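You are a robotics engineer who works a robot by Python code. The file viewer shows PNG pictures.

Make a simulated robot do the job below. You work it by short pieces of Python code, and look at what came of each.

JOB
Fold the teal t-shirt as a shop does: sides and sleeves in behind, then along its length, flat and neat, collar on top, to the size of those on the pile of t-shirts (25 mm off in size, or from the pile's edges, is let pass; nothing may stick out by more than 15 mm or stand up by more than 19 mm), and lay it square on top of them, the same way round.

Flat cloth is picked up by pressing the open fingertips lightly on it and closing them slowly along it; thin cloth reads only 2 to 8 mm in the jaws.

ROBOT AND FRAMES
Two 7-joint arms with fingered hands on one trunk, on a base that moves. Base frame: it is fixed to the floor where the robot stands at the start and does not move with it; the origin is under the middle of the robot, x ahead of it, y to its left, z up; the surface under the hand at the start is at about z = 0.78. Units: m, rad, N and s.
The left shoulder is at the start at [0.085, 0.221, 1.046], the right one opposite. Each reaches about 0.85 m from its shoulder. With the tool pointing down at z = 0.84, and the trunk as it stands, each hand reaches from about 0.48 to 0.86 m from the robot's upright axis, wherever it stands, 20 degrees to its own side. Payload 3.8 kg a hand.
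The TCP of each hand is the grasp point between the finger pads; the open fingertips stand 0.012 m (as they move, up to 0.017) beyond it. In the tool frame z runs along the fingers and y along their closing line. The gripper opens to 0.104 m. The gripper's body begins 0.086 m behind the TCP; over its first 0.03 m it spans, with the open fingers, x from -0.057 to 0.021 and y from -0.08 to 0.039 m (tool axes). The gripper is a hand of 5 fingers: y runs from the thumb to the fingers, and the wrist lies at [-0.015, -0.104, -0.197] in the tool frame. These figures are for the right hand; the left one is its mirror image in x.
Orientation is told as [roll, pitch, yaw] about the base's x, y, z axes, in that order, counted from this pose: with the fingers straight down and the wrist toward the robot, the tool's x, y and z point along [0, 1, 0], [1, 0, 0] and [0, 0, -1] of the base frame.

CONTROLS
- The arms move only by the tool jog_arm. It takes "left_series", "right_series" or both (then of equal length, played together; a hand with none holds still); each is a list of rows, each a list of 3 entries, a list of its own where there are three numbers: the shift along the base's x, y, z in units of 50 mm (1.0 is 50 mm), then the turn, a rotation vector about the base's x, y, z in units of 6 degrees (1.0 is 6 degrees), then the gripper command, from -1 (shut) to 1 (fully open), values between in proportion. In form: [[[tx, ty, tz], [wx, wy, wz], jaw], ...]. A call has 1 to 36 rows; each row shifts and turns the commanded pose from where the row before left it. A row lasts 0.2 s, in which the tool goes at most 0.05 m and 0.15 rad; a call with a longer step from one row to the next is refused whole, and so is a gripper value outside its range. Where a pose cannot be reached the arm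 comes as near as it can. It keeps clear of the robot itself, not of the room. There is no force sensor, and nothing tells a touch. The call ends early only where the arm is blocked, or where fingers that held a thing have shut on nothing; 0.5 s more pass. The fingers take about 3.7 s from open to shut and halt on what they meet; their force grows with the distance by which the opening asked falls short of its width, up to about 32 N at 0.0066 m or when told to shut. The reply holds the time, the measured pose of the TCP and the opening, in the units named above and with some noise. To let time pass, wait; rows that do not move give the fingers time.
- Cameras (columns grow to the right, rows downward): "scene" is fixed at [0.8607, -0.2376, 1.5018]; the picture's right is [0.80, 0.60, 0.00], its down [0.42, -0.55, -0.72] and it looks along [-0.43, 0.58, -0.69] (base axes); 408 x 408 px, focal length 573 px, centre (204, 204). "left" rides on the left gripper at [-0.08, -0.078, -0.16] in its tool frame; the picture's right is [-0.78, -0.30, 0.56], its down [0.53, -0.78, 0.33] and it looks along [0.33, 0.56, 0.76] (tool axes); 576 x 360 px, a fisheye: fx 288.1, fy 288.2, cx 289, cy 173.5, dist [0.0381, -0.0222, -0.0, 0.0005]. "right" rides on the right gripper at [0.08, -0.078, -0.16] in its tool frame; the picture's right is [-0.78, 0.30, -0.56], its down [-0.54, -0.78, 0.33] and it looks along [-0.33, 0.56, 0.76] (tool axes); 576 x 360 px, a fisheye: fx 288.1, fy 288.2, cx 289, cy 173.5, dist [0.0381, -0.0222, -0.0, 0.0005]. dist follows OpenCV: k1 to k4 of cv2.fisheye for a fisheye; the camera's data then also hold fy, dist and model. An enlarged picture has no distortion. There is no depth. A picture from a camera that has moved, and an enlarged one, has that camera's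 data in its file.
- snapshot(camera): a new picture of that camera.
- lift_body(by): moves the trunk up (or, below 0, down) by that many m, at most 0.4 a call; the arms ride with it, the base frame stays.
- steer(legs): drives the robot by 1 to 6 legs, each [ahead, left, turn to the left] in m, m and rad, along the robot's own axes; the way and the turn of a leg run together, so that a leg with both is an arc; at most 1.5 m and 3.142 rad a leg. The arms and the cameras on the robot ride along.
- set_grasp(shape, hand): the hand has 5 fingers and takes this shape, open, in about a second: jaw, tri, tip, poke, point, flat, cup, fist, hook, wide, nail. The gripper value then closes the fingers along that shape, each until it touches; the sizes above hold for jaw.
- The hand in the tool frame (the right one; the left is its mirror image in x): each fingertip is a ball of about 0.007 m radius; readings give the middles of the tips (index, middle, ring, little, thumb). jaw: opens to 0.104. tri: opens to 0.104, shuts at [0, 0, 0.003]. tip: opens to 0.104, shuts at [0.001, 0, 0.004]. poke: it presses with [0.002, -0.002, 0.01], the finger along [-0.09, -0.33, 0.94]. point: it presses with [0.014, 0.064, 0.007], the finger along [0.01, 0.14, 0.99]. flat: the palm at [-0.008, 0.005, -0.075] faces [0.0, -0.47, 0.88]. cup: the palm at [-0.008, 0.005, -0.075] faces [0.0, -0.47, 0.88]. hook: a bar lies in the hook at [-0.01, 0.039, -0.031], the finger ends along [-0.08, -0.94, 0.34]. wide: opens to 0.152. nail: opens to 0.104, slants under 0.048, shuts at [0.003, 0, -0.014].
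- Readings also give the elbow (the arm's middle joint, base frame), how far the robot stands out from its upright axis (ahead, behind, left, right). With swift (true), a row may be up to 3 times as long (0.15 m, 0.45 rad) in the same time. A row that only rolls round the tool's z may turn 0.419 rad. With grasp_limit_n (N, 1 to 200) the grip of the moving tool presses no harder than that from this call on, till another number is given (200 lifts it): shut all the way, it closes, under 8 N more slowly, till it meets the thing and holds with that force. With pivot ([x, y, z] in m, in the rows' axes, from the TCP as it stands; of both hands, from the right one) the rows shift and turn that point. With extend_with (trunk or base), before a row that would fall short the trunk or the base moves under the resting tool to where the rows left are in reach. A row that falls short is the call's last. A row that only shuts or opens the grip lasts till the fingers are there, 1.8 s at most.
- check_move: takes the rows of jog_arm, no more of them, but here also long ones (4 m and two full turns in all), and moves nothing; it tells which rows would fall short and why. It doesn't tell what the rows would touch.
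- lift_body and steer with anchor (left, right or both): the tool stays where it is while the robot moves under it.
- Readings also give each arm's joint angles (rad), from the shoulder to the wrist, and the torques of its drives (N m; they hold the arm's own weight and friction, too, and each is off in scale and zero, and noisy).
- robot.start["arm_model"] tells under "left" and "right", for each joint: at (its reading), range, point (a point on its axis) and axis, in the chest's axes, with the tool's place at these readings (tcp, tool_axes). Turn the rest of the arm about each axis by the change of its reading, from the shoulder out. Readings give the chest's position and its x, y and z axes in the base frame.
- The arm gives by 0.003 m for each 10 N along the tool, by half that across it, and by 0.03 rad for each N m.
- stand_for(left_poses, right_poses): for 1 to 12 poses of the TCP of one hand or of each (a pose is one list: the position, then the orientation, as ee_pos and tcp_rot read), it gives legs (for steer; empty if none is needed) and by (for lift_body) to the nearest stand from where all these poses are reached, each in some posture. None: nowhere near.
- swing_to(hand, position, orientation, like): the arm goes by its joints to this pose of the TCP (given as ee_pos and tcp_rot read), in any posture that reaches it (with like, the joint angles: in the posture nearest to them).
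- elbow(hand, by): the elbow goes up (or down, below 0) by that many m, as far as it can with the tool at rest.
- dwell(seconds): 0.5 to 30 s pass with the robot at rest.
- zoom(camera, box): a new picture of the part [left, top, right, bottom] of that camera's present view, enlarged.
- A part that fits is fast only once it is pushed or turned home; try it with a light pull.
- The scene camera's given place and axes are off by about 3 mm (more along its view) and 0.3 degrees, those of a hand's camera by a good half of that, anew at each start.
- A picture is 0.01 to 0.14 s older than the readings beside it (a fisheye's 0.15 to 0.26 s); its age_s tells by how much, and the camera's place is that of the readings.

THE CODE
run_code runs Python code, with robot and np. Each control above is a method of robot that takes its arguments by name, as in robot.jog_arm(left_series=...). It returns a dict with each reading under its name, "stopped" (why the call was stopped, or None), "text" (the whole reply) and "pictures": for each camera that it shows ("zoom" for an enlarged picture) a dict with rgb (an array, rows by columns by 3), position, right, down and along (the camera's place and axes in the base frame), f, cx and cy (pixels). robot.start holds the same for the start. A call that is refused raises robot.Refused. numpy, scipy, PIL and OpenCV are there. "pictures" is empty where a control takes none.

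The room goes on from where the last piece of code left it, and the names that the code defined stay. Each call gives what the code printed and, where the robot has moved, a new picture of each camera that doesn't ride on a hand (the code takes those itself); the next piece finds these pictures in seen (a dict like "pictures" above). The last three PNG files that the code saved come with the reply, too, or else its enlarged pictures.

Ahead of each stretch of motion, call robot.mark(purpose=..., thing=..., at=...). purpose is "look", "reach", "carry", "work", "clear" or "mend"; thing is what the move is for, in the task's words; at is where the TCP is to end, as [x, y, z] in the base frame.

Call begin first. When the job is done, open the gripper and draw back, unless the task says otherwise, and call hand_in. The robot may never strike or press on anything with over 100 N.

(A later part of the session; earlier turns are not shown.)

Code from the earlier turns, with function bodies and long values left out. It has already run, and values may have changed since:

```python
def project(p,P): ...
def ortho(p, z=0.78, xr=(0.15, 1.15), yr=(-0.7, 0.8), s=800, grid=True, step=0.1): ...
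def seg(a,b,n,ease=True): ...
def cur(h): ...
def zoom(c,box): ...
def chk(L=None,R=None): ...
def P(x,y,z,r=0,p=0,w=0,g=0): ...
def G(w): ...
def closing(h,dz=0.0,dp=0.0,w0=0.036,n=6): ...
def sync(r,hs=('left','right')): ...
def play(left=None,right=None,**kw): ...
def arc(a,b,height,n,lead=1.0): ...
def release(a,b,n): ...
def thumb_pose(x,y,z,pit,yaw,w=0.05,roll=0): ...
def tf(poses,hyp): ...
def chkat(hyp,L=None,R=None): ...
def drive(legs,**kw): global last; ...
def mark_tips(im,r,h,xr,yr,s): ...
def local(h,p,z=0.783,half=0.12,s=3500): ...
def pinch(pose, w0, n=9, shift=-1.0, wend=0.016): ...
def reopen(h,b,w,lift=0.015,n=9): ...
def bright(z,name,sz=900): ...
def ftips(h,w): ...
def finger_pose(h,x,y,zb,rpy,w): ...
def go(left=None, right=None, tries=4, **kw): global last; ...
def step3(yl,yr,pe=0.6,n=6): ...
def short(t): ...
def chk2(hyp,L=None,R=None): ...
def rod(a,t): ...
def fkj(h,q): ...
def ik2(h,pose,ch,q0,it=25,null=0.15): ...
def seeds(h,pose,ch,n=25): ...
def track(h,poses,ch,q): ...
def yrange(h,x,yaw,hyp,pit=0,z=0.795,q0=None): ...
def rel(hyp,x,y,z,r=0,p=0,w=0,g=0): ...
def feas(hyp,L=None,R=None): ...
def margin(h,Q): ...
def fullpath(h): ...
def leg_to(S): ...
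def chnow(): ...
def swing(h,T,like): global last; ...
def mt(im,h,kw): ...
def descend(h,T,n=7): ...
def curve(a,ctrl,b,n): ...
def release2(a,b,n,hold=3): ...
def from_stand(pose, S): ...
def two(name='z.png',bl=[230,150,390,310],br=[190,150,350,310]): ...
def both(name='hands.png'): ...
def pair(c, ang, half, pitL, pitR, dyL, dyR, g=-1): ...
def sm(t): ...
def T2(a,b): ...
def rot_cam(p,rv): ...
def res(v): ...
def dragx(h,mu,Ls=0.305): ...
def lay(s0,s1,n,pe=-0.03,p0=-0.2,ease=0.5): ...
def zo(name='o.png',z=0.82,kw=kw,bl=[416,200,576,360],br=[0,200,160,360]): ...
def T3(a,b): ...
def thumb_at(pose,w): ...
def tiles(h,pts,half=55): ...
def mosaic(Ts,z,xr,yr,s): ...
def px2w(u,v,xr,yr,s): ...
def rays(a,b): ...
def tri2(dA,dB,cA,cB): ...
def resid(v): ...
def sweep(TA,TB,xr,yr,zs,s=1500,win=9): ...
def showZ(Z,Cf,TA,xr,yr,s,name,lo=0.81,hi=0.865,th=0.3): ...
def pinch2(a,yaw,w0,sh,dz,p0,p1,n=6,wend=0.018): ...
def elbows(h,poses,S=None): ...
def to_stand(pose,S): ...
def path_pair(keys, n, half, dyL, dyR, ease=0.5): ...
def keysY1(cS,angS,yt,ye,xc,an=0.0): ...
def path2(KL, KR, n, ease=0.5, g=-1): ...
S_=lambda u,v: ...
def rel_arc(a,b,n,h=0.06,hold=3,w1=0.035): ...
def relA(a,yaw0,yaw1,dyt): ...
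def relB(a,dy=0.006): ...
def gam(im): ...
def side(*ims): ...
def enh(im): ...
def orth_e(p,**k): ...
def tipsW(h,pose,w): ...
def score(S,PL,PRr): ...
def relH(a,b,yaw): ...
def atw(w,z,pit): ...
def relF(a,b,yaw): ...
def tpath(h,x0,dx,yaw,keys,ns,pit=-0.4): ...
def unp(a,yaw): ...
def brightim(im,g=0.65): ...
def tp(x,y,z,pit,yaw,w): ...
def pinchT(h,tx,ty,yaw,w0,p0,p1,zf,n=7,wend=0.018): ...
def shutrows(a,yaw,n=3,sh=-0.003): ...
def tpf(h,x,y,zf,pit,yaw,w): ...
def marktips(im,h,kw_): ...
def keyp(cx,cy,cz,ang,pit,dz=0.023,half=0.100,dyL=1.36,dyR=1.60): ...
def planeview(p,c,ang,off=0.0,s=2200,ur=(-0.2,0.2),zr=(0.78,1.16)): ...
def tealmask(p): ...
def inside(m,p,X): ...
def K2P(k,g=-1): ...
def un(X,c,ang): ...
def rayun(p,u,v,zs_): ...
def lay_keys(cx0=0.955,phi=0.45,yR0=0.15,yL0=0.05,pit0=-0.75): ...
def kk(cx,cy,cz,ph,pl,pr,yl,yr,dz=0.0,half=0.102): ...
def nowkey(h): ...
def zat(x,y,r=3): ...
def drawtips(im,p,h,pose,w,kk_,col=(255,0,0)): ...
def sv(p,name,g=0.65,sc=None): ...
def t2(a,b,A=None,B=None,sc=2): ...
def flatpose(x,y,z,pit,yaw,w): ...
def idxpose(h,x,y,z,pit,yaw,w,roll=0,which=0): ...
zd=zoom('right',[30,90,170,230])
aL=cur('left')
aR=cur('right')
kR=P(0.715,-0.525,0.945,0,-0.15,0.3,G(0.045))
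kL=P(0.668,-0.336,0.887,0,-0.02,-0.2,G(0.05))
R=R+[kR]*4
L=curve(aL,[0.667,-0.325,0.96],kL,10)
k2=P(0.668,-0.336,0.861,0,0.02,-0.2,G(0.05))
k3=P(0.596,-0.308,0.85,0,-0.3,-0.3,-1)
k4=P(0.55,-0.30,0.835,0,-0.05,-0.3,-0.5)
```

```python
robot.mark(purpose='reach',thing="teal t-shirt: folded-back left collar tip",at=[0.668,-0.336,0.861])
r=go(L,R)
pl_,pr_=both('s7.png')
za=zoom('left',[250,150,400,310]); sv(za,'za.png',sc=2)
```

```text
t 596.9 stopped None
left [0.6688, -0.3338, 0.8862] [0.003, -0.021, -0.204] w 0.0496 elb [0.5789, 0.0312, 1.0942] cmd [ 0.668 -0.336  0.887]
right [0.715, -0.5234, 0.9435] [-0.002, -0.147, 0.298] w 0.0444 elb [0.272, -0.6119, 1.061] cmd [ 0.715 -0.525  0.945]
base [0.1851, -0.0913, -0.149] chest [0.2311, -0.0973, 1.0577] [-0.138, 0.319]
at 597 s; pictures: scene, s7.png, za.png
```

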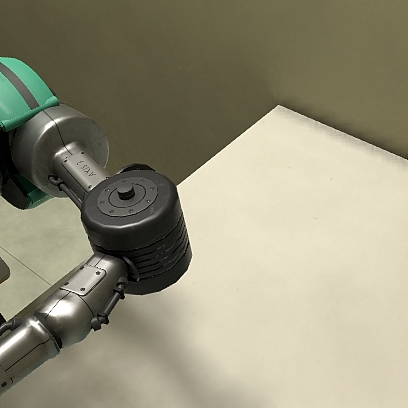

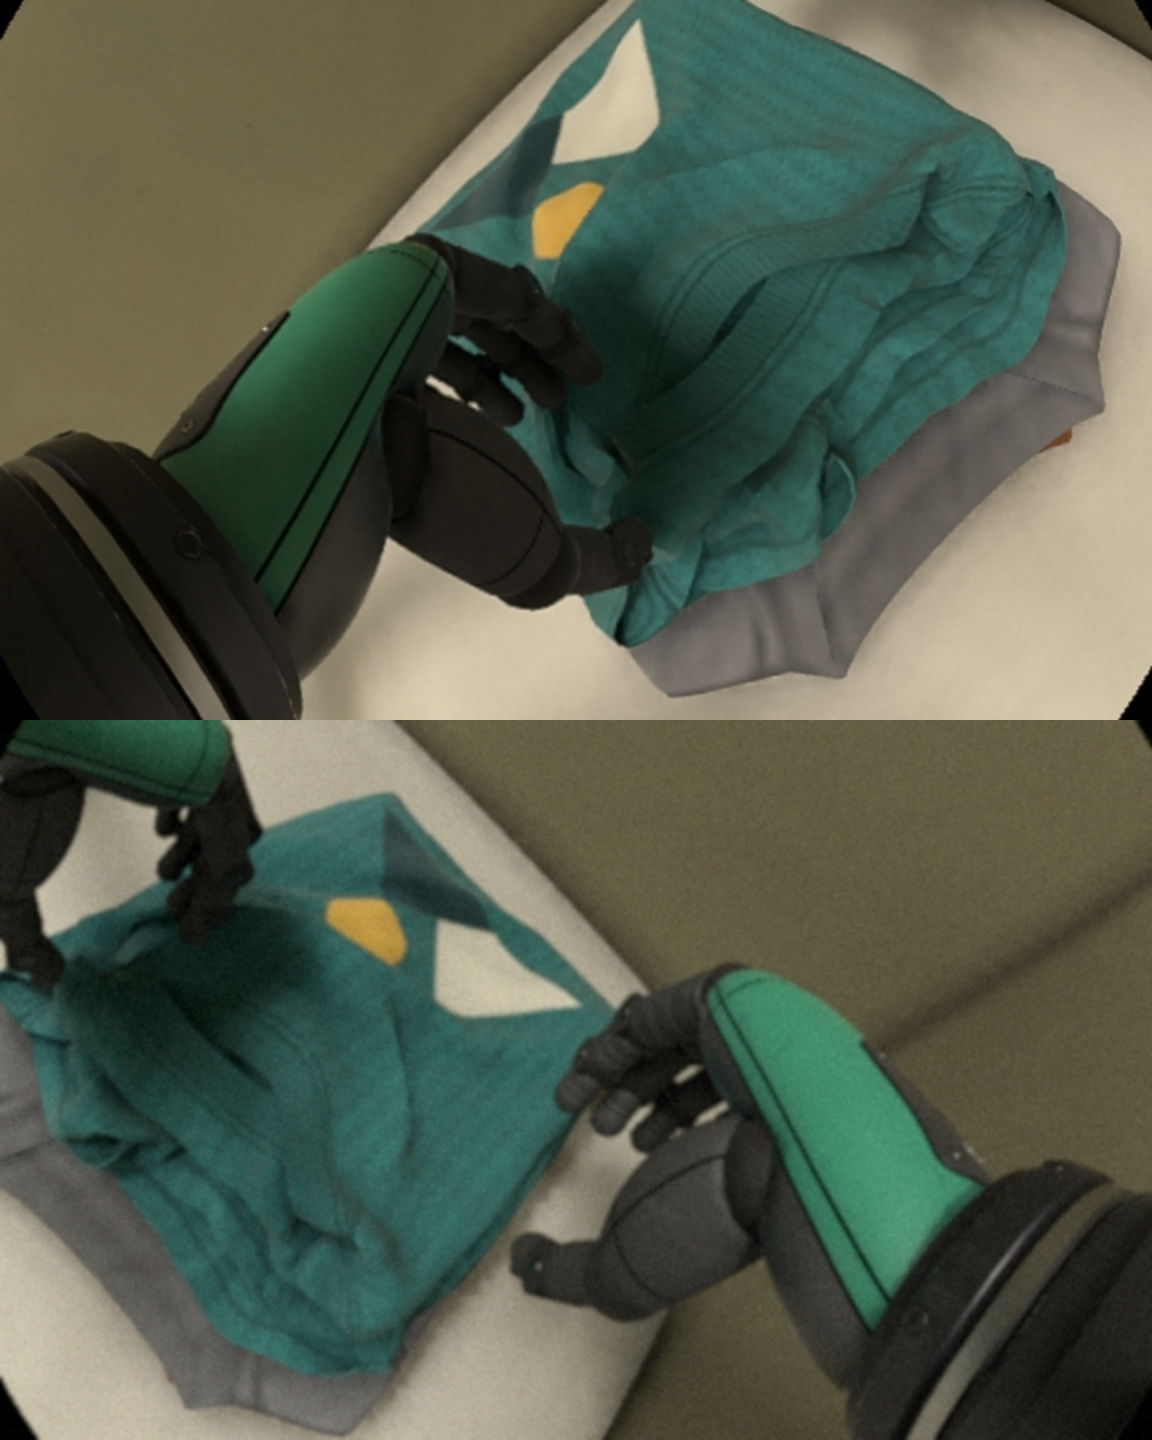

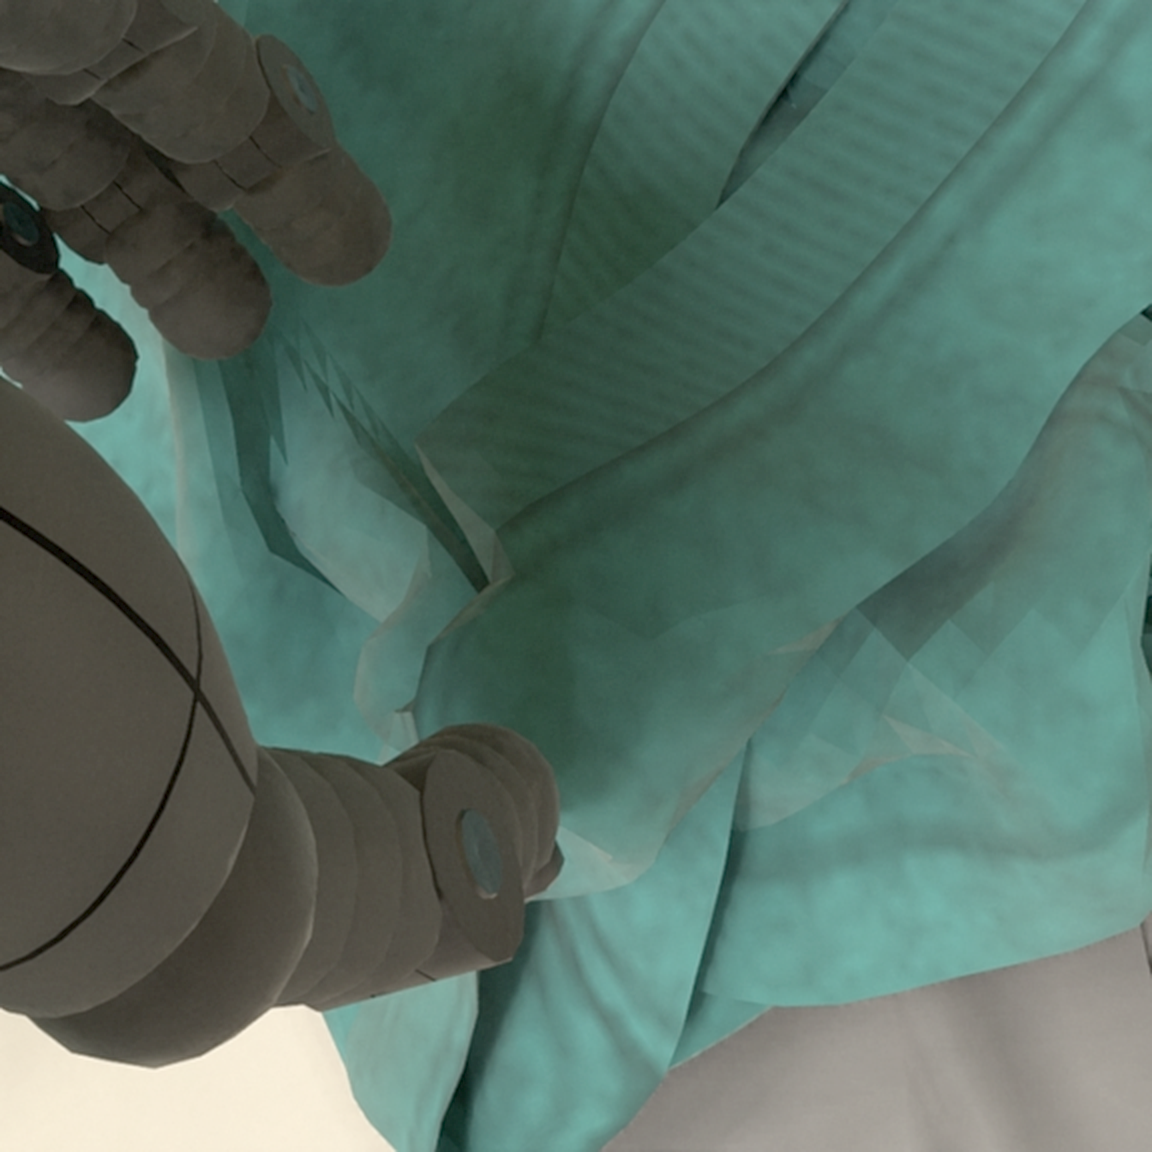

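```python
for nm,a,b in [('collar tip',(778,320),(415,435)),('rib end',(680,372),(497,540)),('peak',(590,300),(430,650)),('hinge',(465,490),(650,865))]:
    print(nm,t2(a,b,zd,za))
from PIL import ImageDraw
im=sv(za,'za.png',sc=2); d=ImageDraw.Draw(im)
k2=P(0.666,-0.339,0.857,0,0.02,-0.2,G(0.05))
for k,w,col in ((k2,0.05,'red'),((k2[0]+np.array([-0.006,0.001,0.0]),k2[1],0),0.003,'yellow')):
    for t in tipsW('left',k,w):
        u,v=np.array(project(za,t)).ravel()[:2]*2; d.ellipse([u-12,v-12,u+12,v+12],outline=col,width=3)
for t in tipsW('left',P(0.6688,-0.3338,0.8862,0,-0.021,-0.204),0.0496):
    u,v=np.array(project(za,t)).ravel()[:2]*2; d.ellipse([u-12,v-12,u+12,v+12],outline='white',width=3)
im.save('za.png')
```

```text
collar tip (array([ 0.6808, -0.3416,  0.8714]), [0.0037, 0.0037])
rib end (array([ 0.6569, -0.346 ,  0.8829]), [0.0021, 0.0021])
peak (array([ 0.6302, -0.3534,  0.9294]), [0.0028, 0.0028])
hinge (array([ 0.6216, -0.3454,  0.889 ]), [0.0031, 0.0031])
at 597 s; pictures: za.png
```

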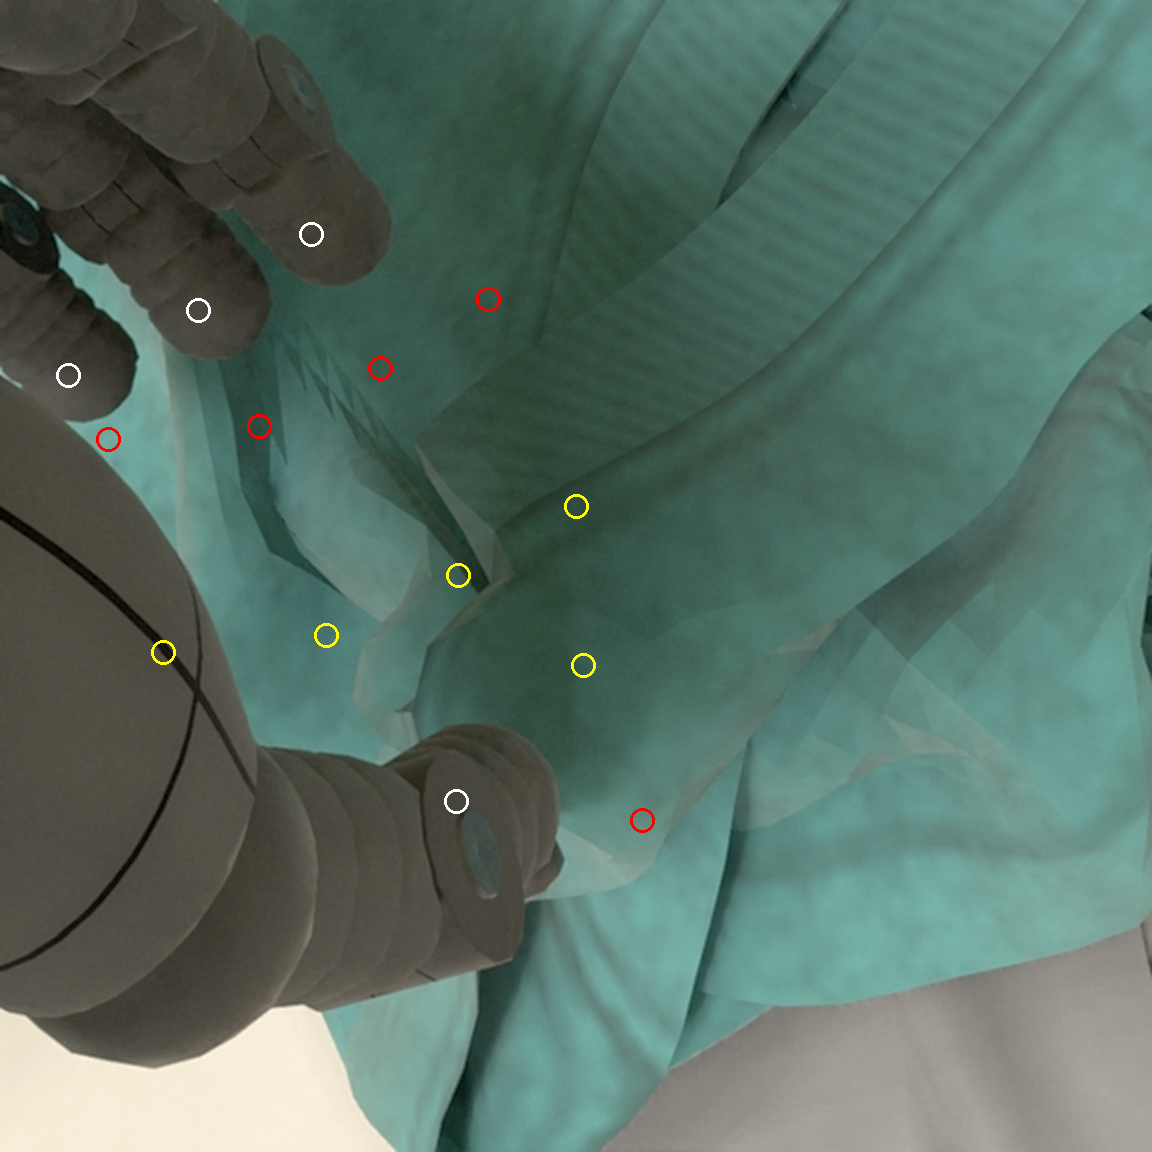

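```python
a=cur('left')
k2=P(0.666,-0.339,0.857,0,0.02,-0.2,G(0.05))
k3=P(0.659,-0.338,0.858,0,0.0,-0.2,G(0.016))
k4=(k3[0],k3[1],-1)
L=seg(a,k2,4)+seg(k2,k3,7,ease=False)+[k4,k4]
c=chk(L,None); print(c)
if 'every row' in c:
    r=go(L,None)
    pl_,pr_=both('s7.png')
    za=zoom('left',[250,150,400,310]); sv(za,'za.png',sc=2,g=0.5)
    zc=zoom('right',[0,70,150,220]); sv(zc,'zc.png',sc=2,g=0.5)
```

```text
every row is in reach
t 600.1 stopped None
left [0.6596, -0.3363, 0.8566] [0.003, 0.004, -0.204] w 0.0094 elb [0.5812, 0.028, 1.0641] cmd [ 0.659 -0.338  0.858]
right [0.7149, -0.5234, 0.9436] [-0.002, -0.147, 0.298] w 0.0444 elb [0.272, -0.6119, 1.061] cmd [ 0.715 -0.525  0.945]
base [0.1851, -0.0913, -0.149] chest [0.2313, -0.0972, 1.0573] [-0.138, 0.319]
at 601 s; pictures: scene, s7.png, za.png, zc.png
```

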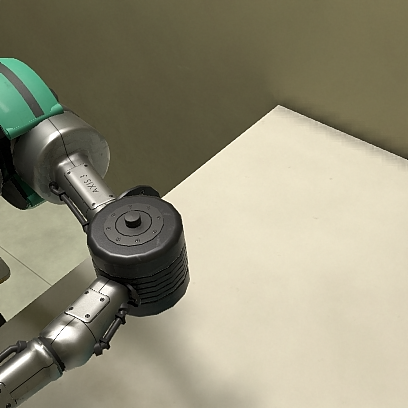

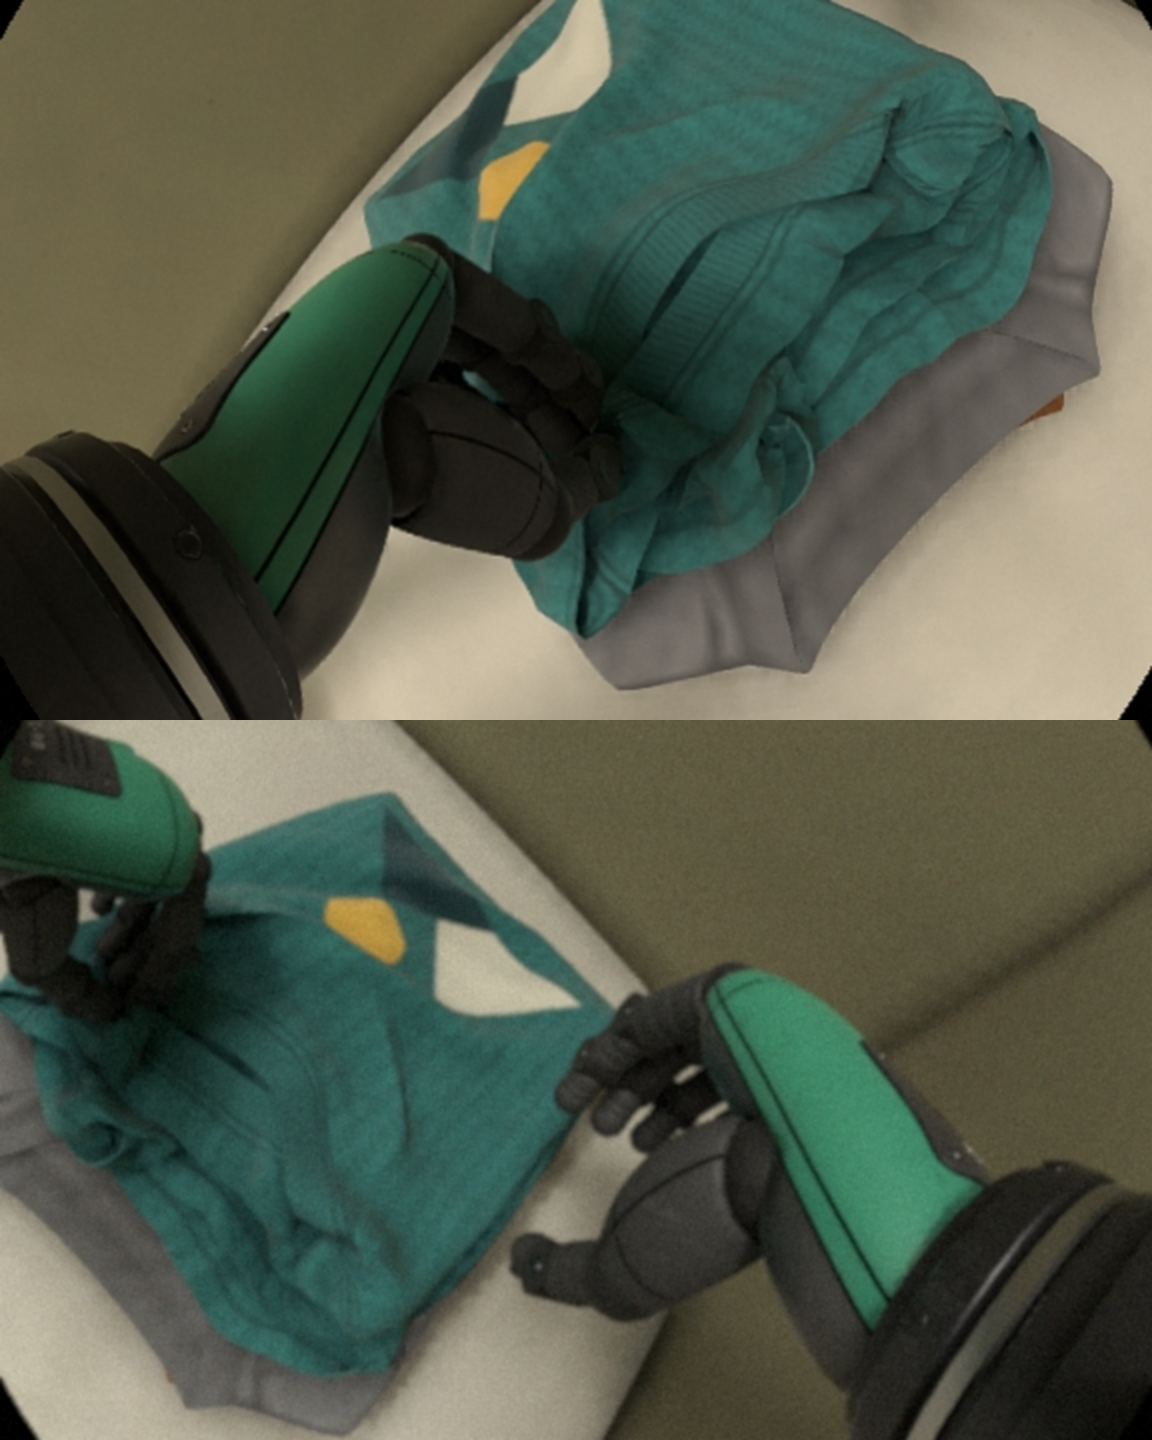

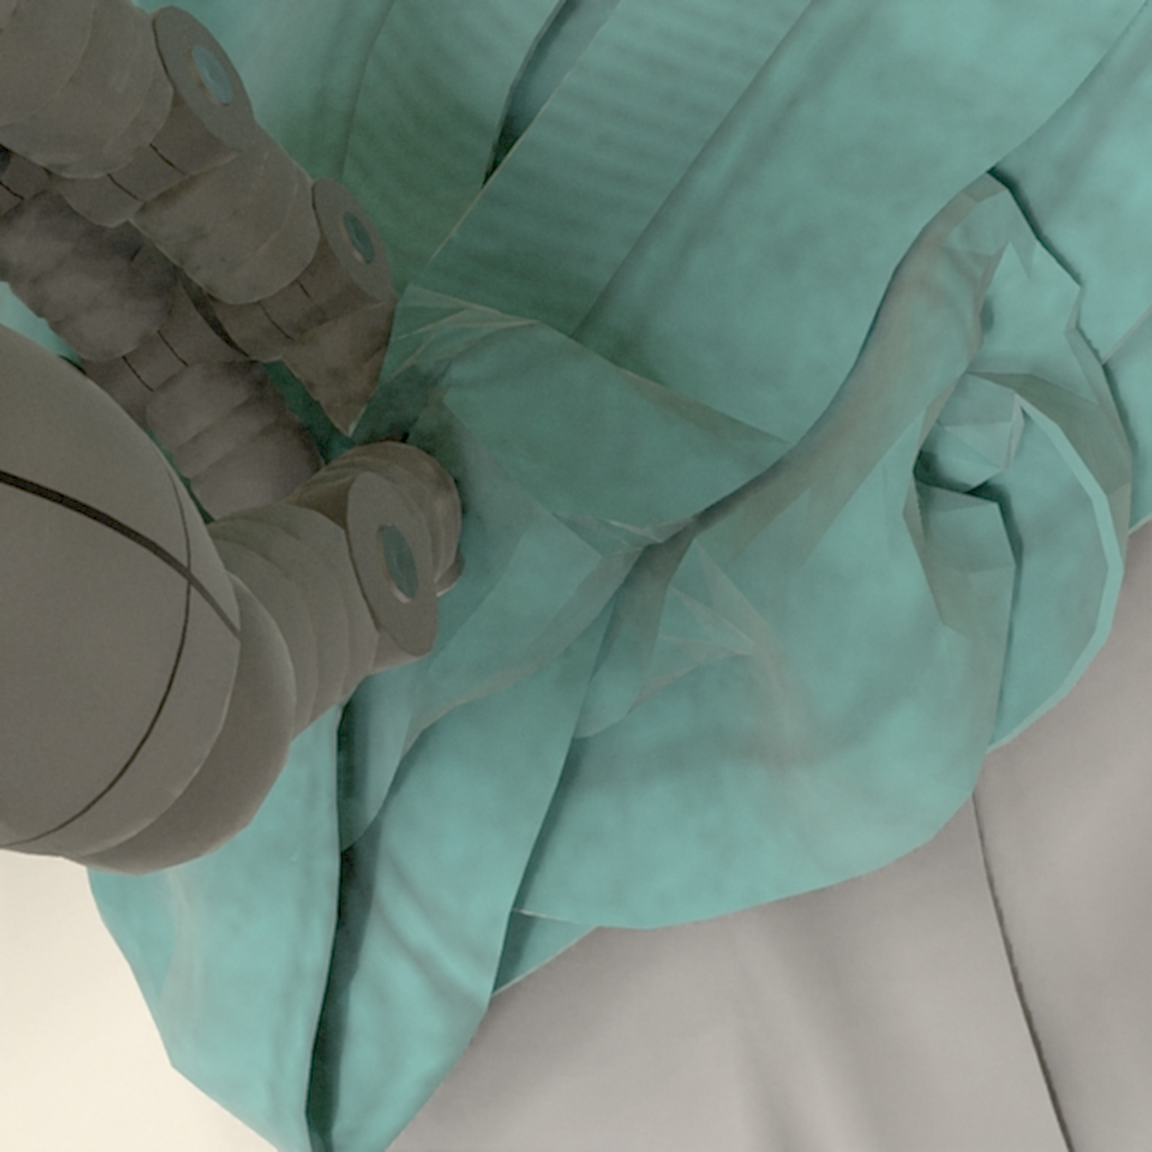

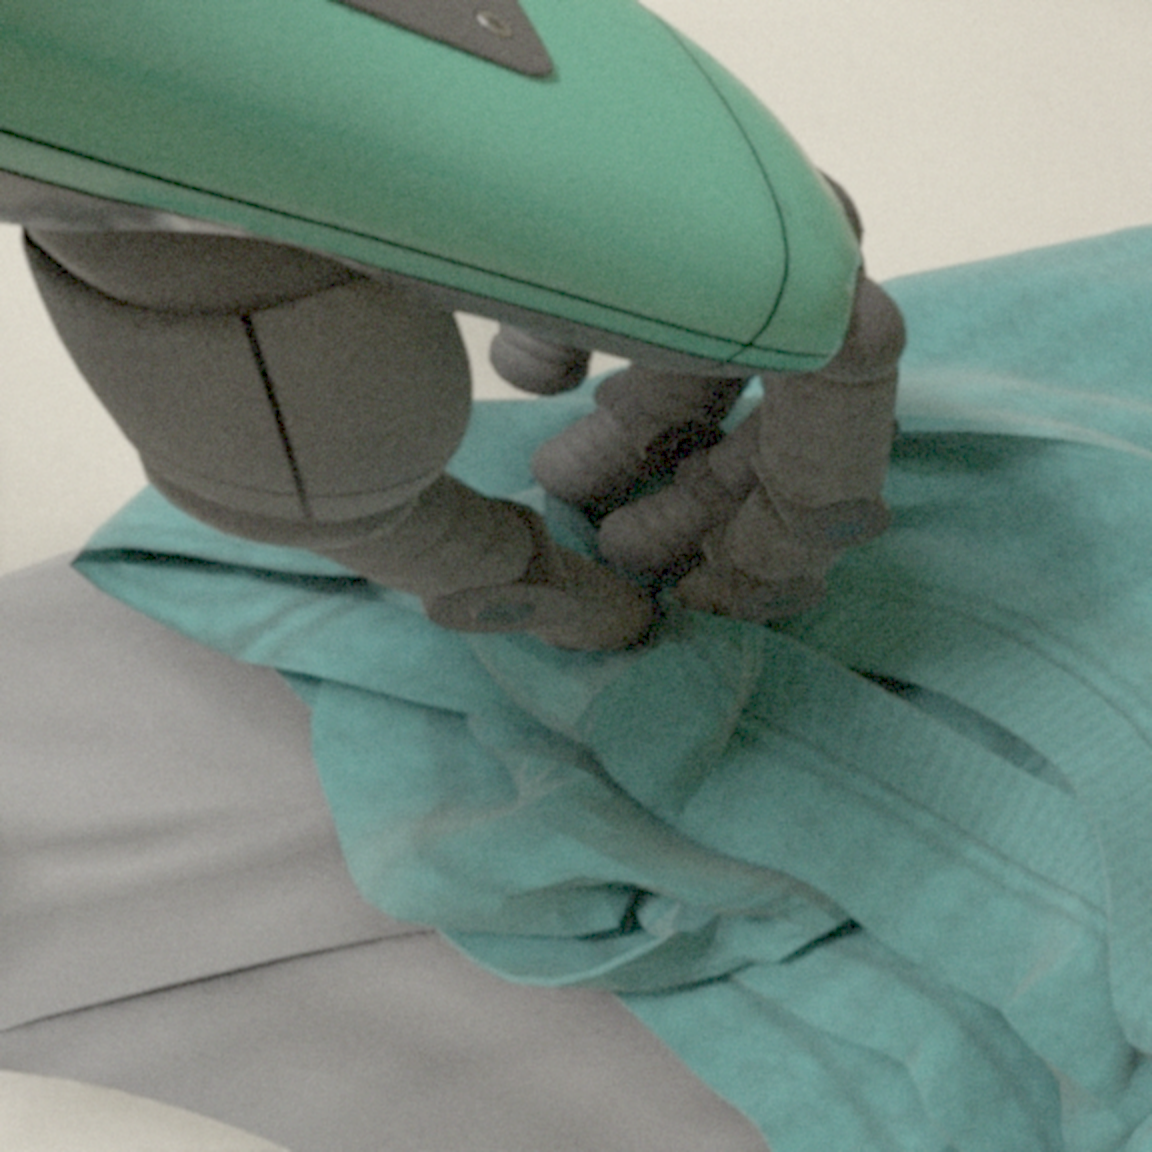

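```python
a=cur('left'); a=(a[0],a[1],-1)
k3=P(0.603,-0.324,0.858,0,-0.2,-0.25,-1)
L=curve(a,[0.64,-0.333,0.885],k3,10)
c=chk(L,None); print(c)
if 'every row' in c:
    robot.mark(purpose='work',thing="teal t-shirt: unroll the collar's left end",at=[0.595,-0.322,0.845])
    r=go(L,None)
    pl_,pr_=both('s7.png')
    za=zoom('left',[250,130,430,330]); sv(za,'za.png',sc=2,g=0.5)
```

```text
every row is in reach
t 603.1 stopped None
left [0.6036, -0.3225, 0.857] [0.001, -0.199, -0.248] w 0.007 elb [0.583, 0.034, 1.0691] cmd [ 0.603 -0.324  0.858]
right [0.715, -0.5234, 0.9436] [-0.002, -0.147, 0.298] w 0.0444 elb [0.272, -0.6119, 1.061] cmd [ 0.715 -0.525  0.945]
base [0.1851, -0.0913, -0.149] chest [0.2313, -0.0972, 1.0573] [-0.138, 0.319]
at 603 s; pictures: scene, s7.png, za.png
```

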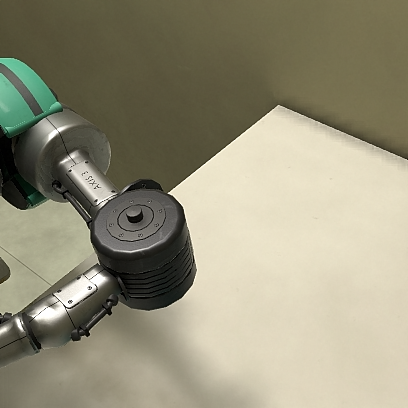

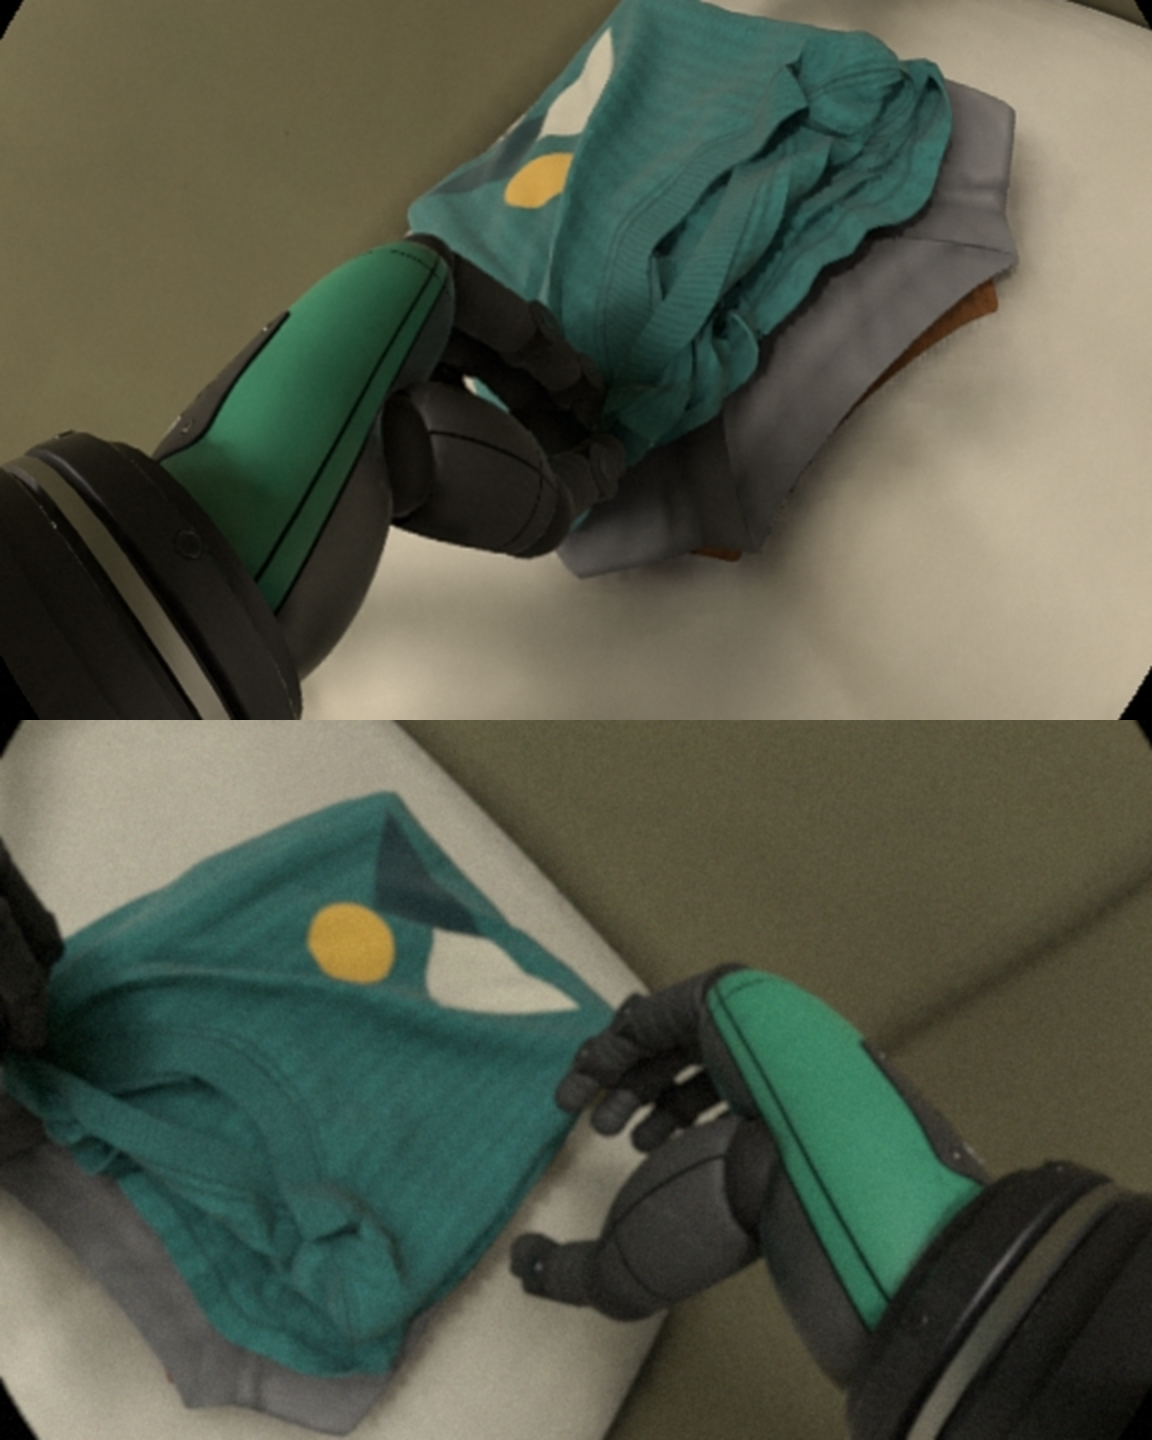

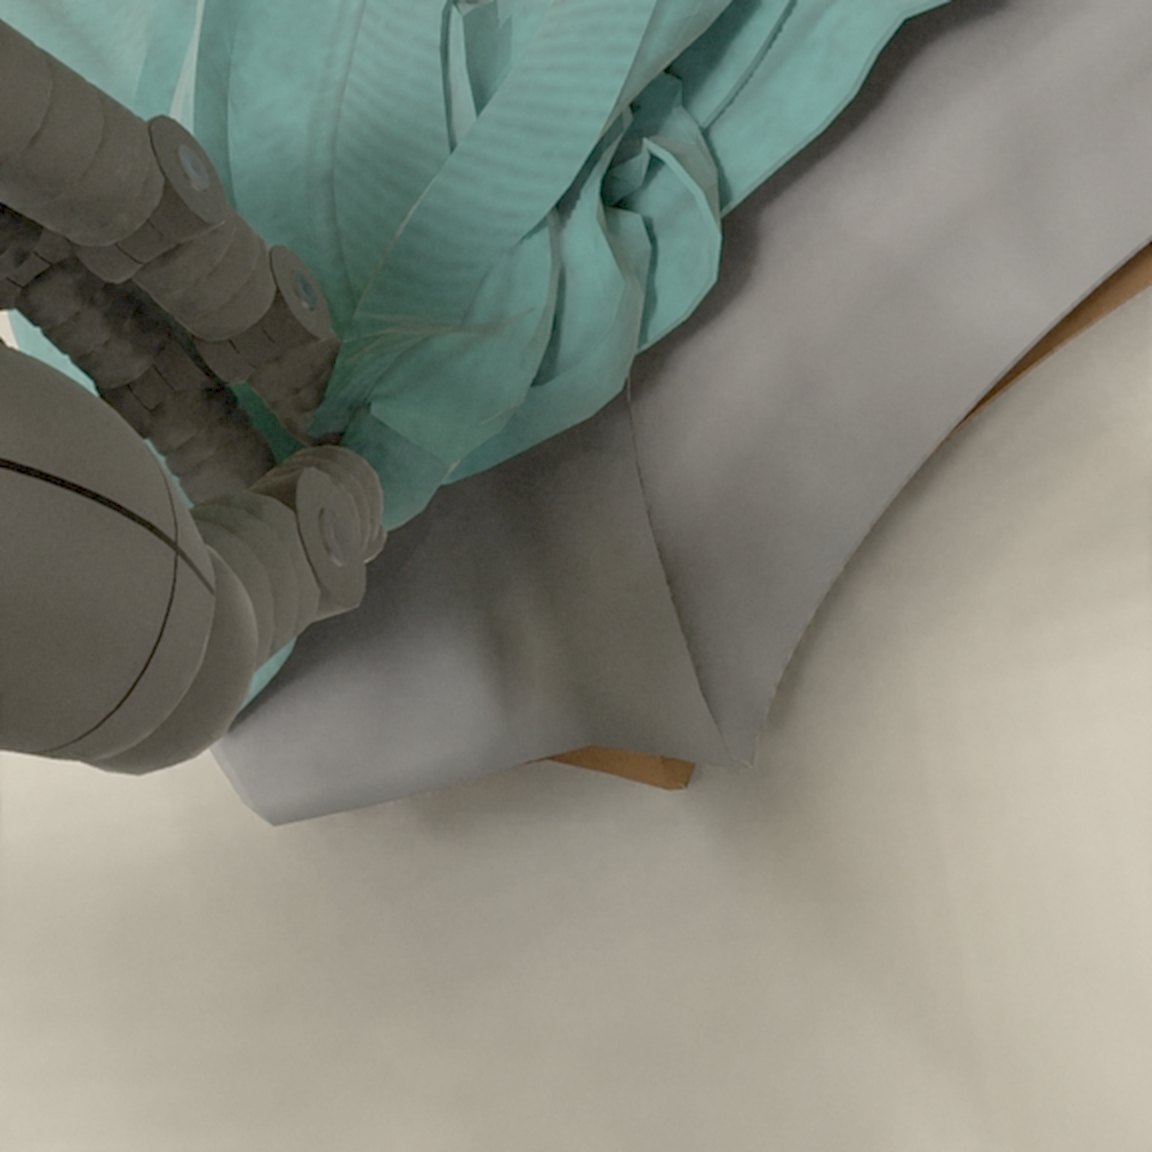

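```python
im=ortho(pr_,z=0.838,xr=(0.54,1.0),yr=(-0.6,-0.2),s=2400,step=0.05); im=brightim(im,0.6); im.save('o1.png')
za=zoom('left',[340,5,480,145]); sv(za,'za.png',sc=2)
zc=zoom('right',[80,190,220,330]); sv(zc,'zc.png',sc=2)
```

```text
at 603 s; pictures: o1.png, za.png, zc.png
```

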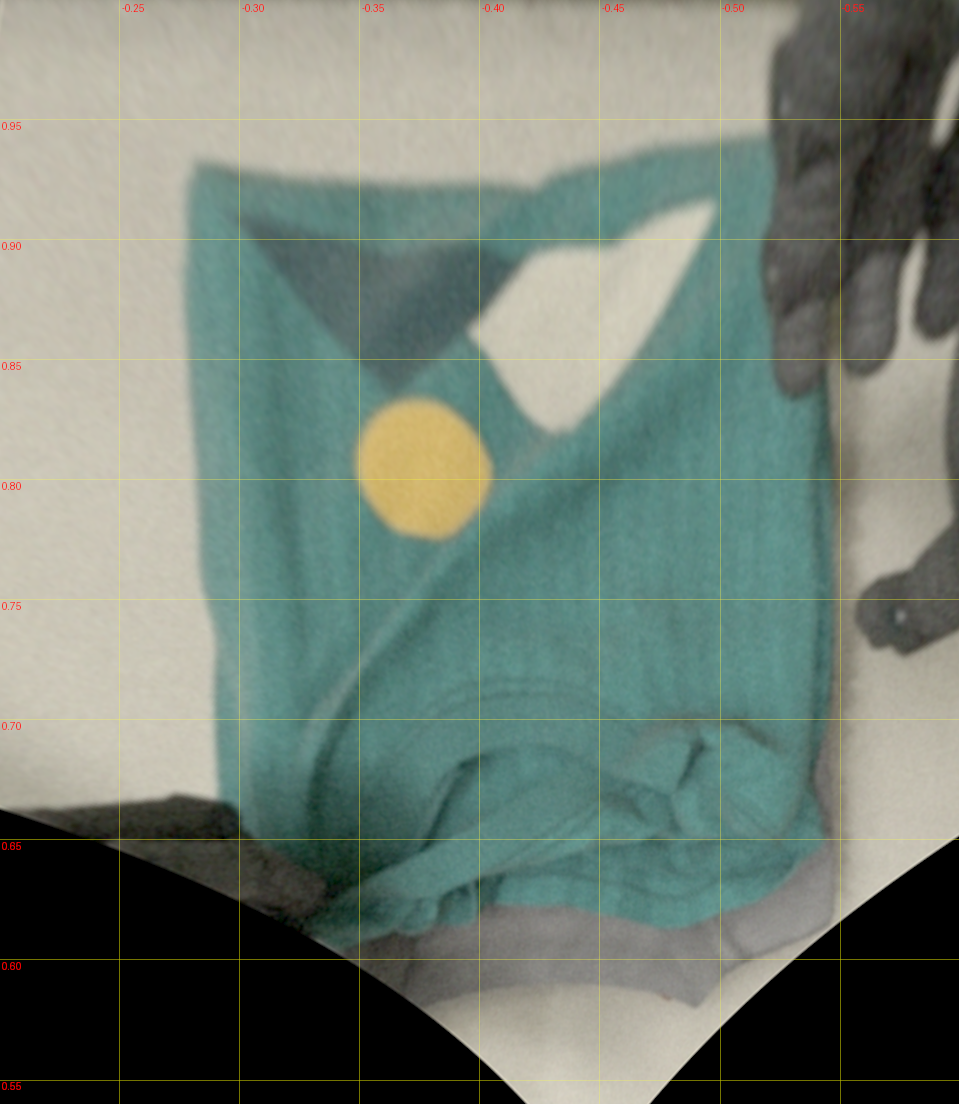

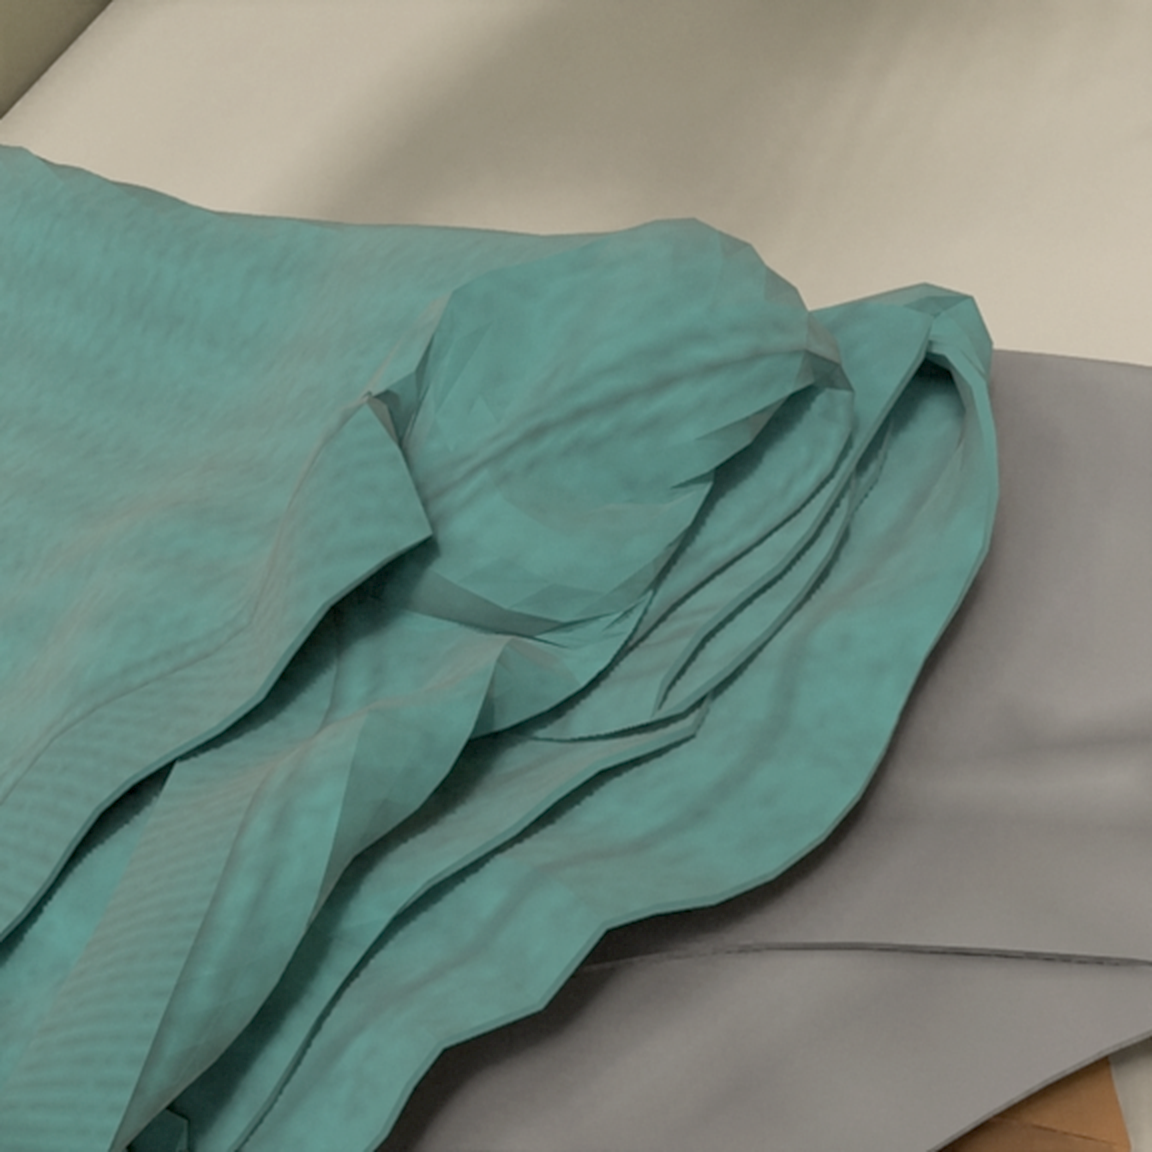

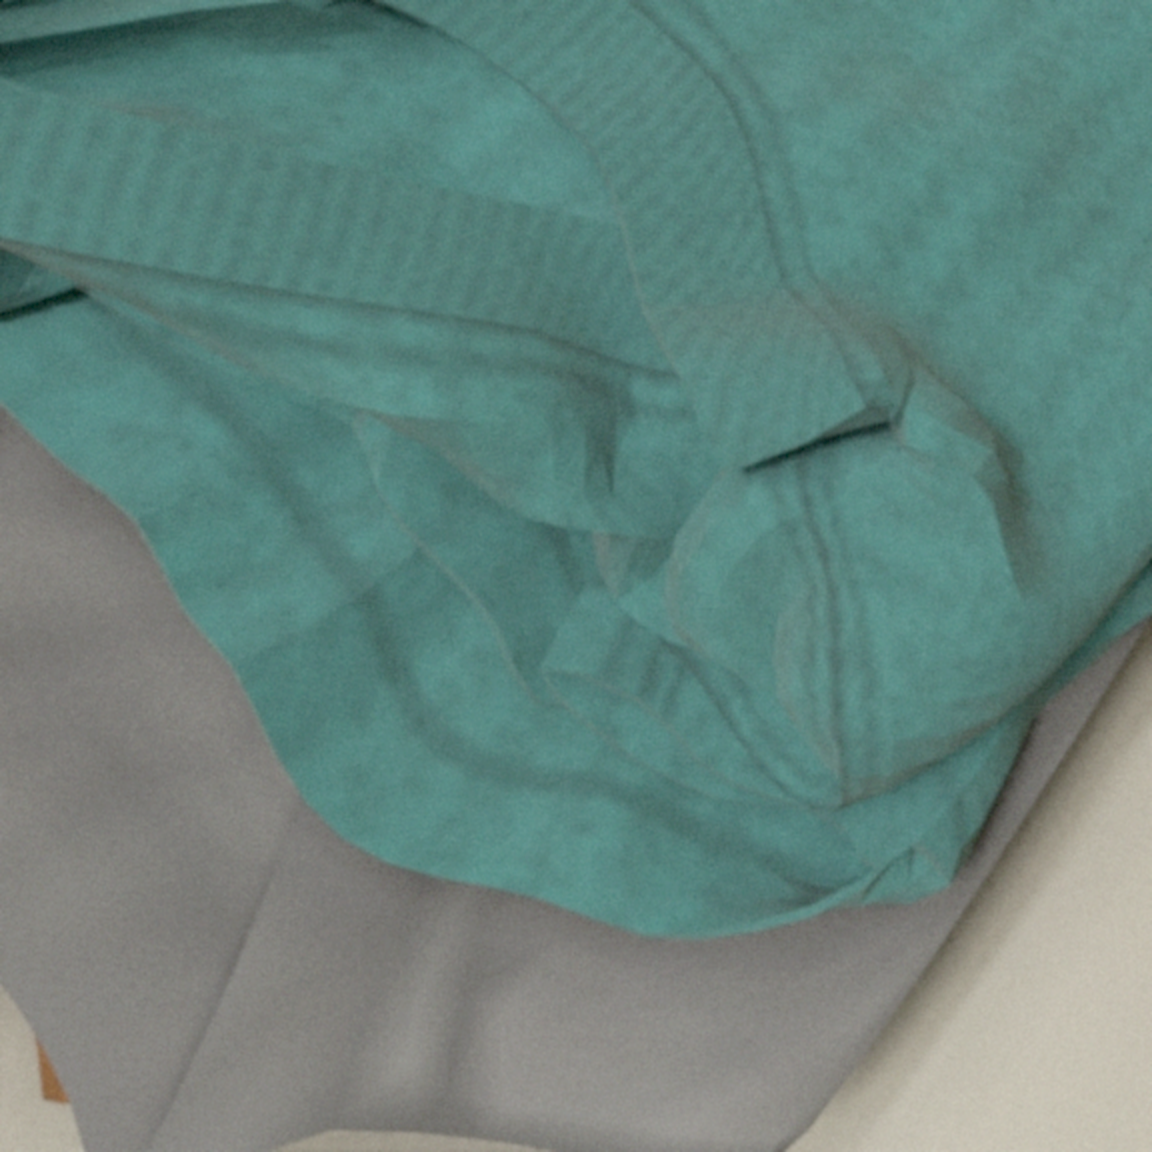

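```python
a=cur('left'); a=(a[0],a[1],-1)
k3=P(0.580,-0.321,0.846,0,-0.35,-0.25,-1)
L=seg(a,k3,6)
c=chk(L,None); print(c)
if 'every row' in c:
    r=go(L,None)
    pl_,pr_=both('s7.png')
    za=zoom('left',[290,20,490,220]); sv(za,'za.png',sc=2)
    zc=zoom('right',[60,170,220,330]); sv(zc,'zc.png',sc=2)
```

```text
every row is in reach
t 605.0 stopped None
left [0.5808, -0.3192, 0.8457] [0.002, -0.351, -0.249] w 0.007 elb [0.5789, 0.0249, 1.0149] cmd [ 0.58  -0.321  0.846]
right [0.7153, -0.5236, 0.9438] [-0.002, -0.147, 0.298] w 0.0444 elb [0.272, -0.6119, 1.061] cmd [ 0.715 -0.525  0.945]
base [0.1852, -0.0913, -0.149] chest [0.2312, -0.0971, 1.0577] [-0.138, 0.319]
at 605 s; pictures: scene, s7.png, za.png, zc.png
```

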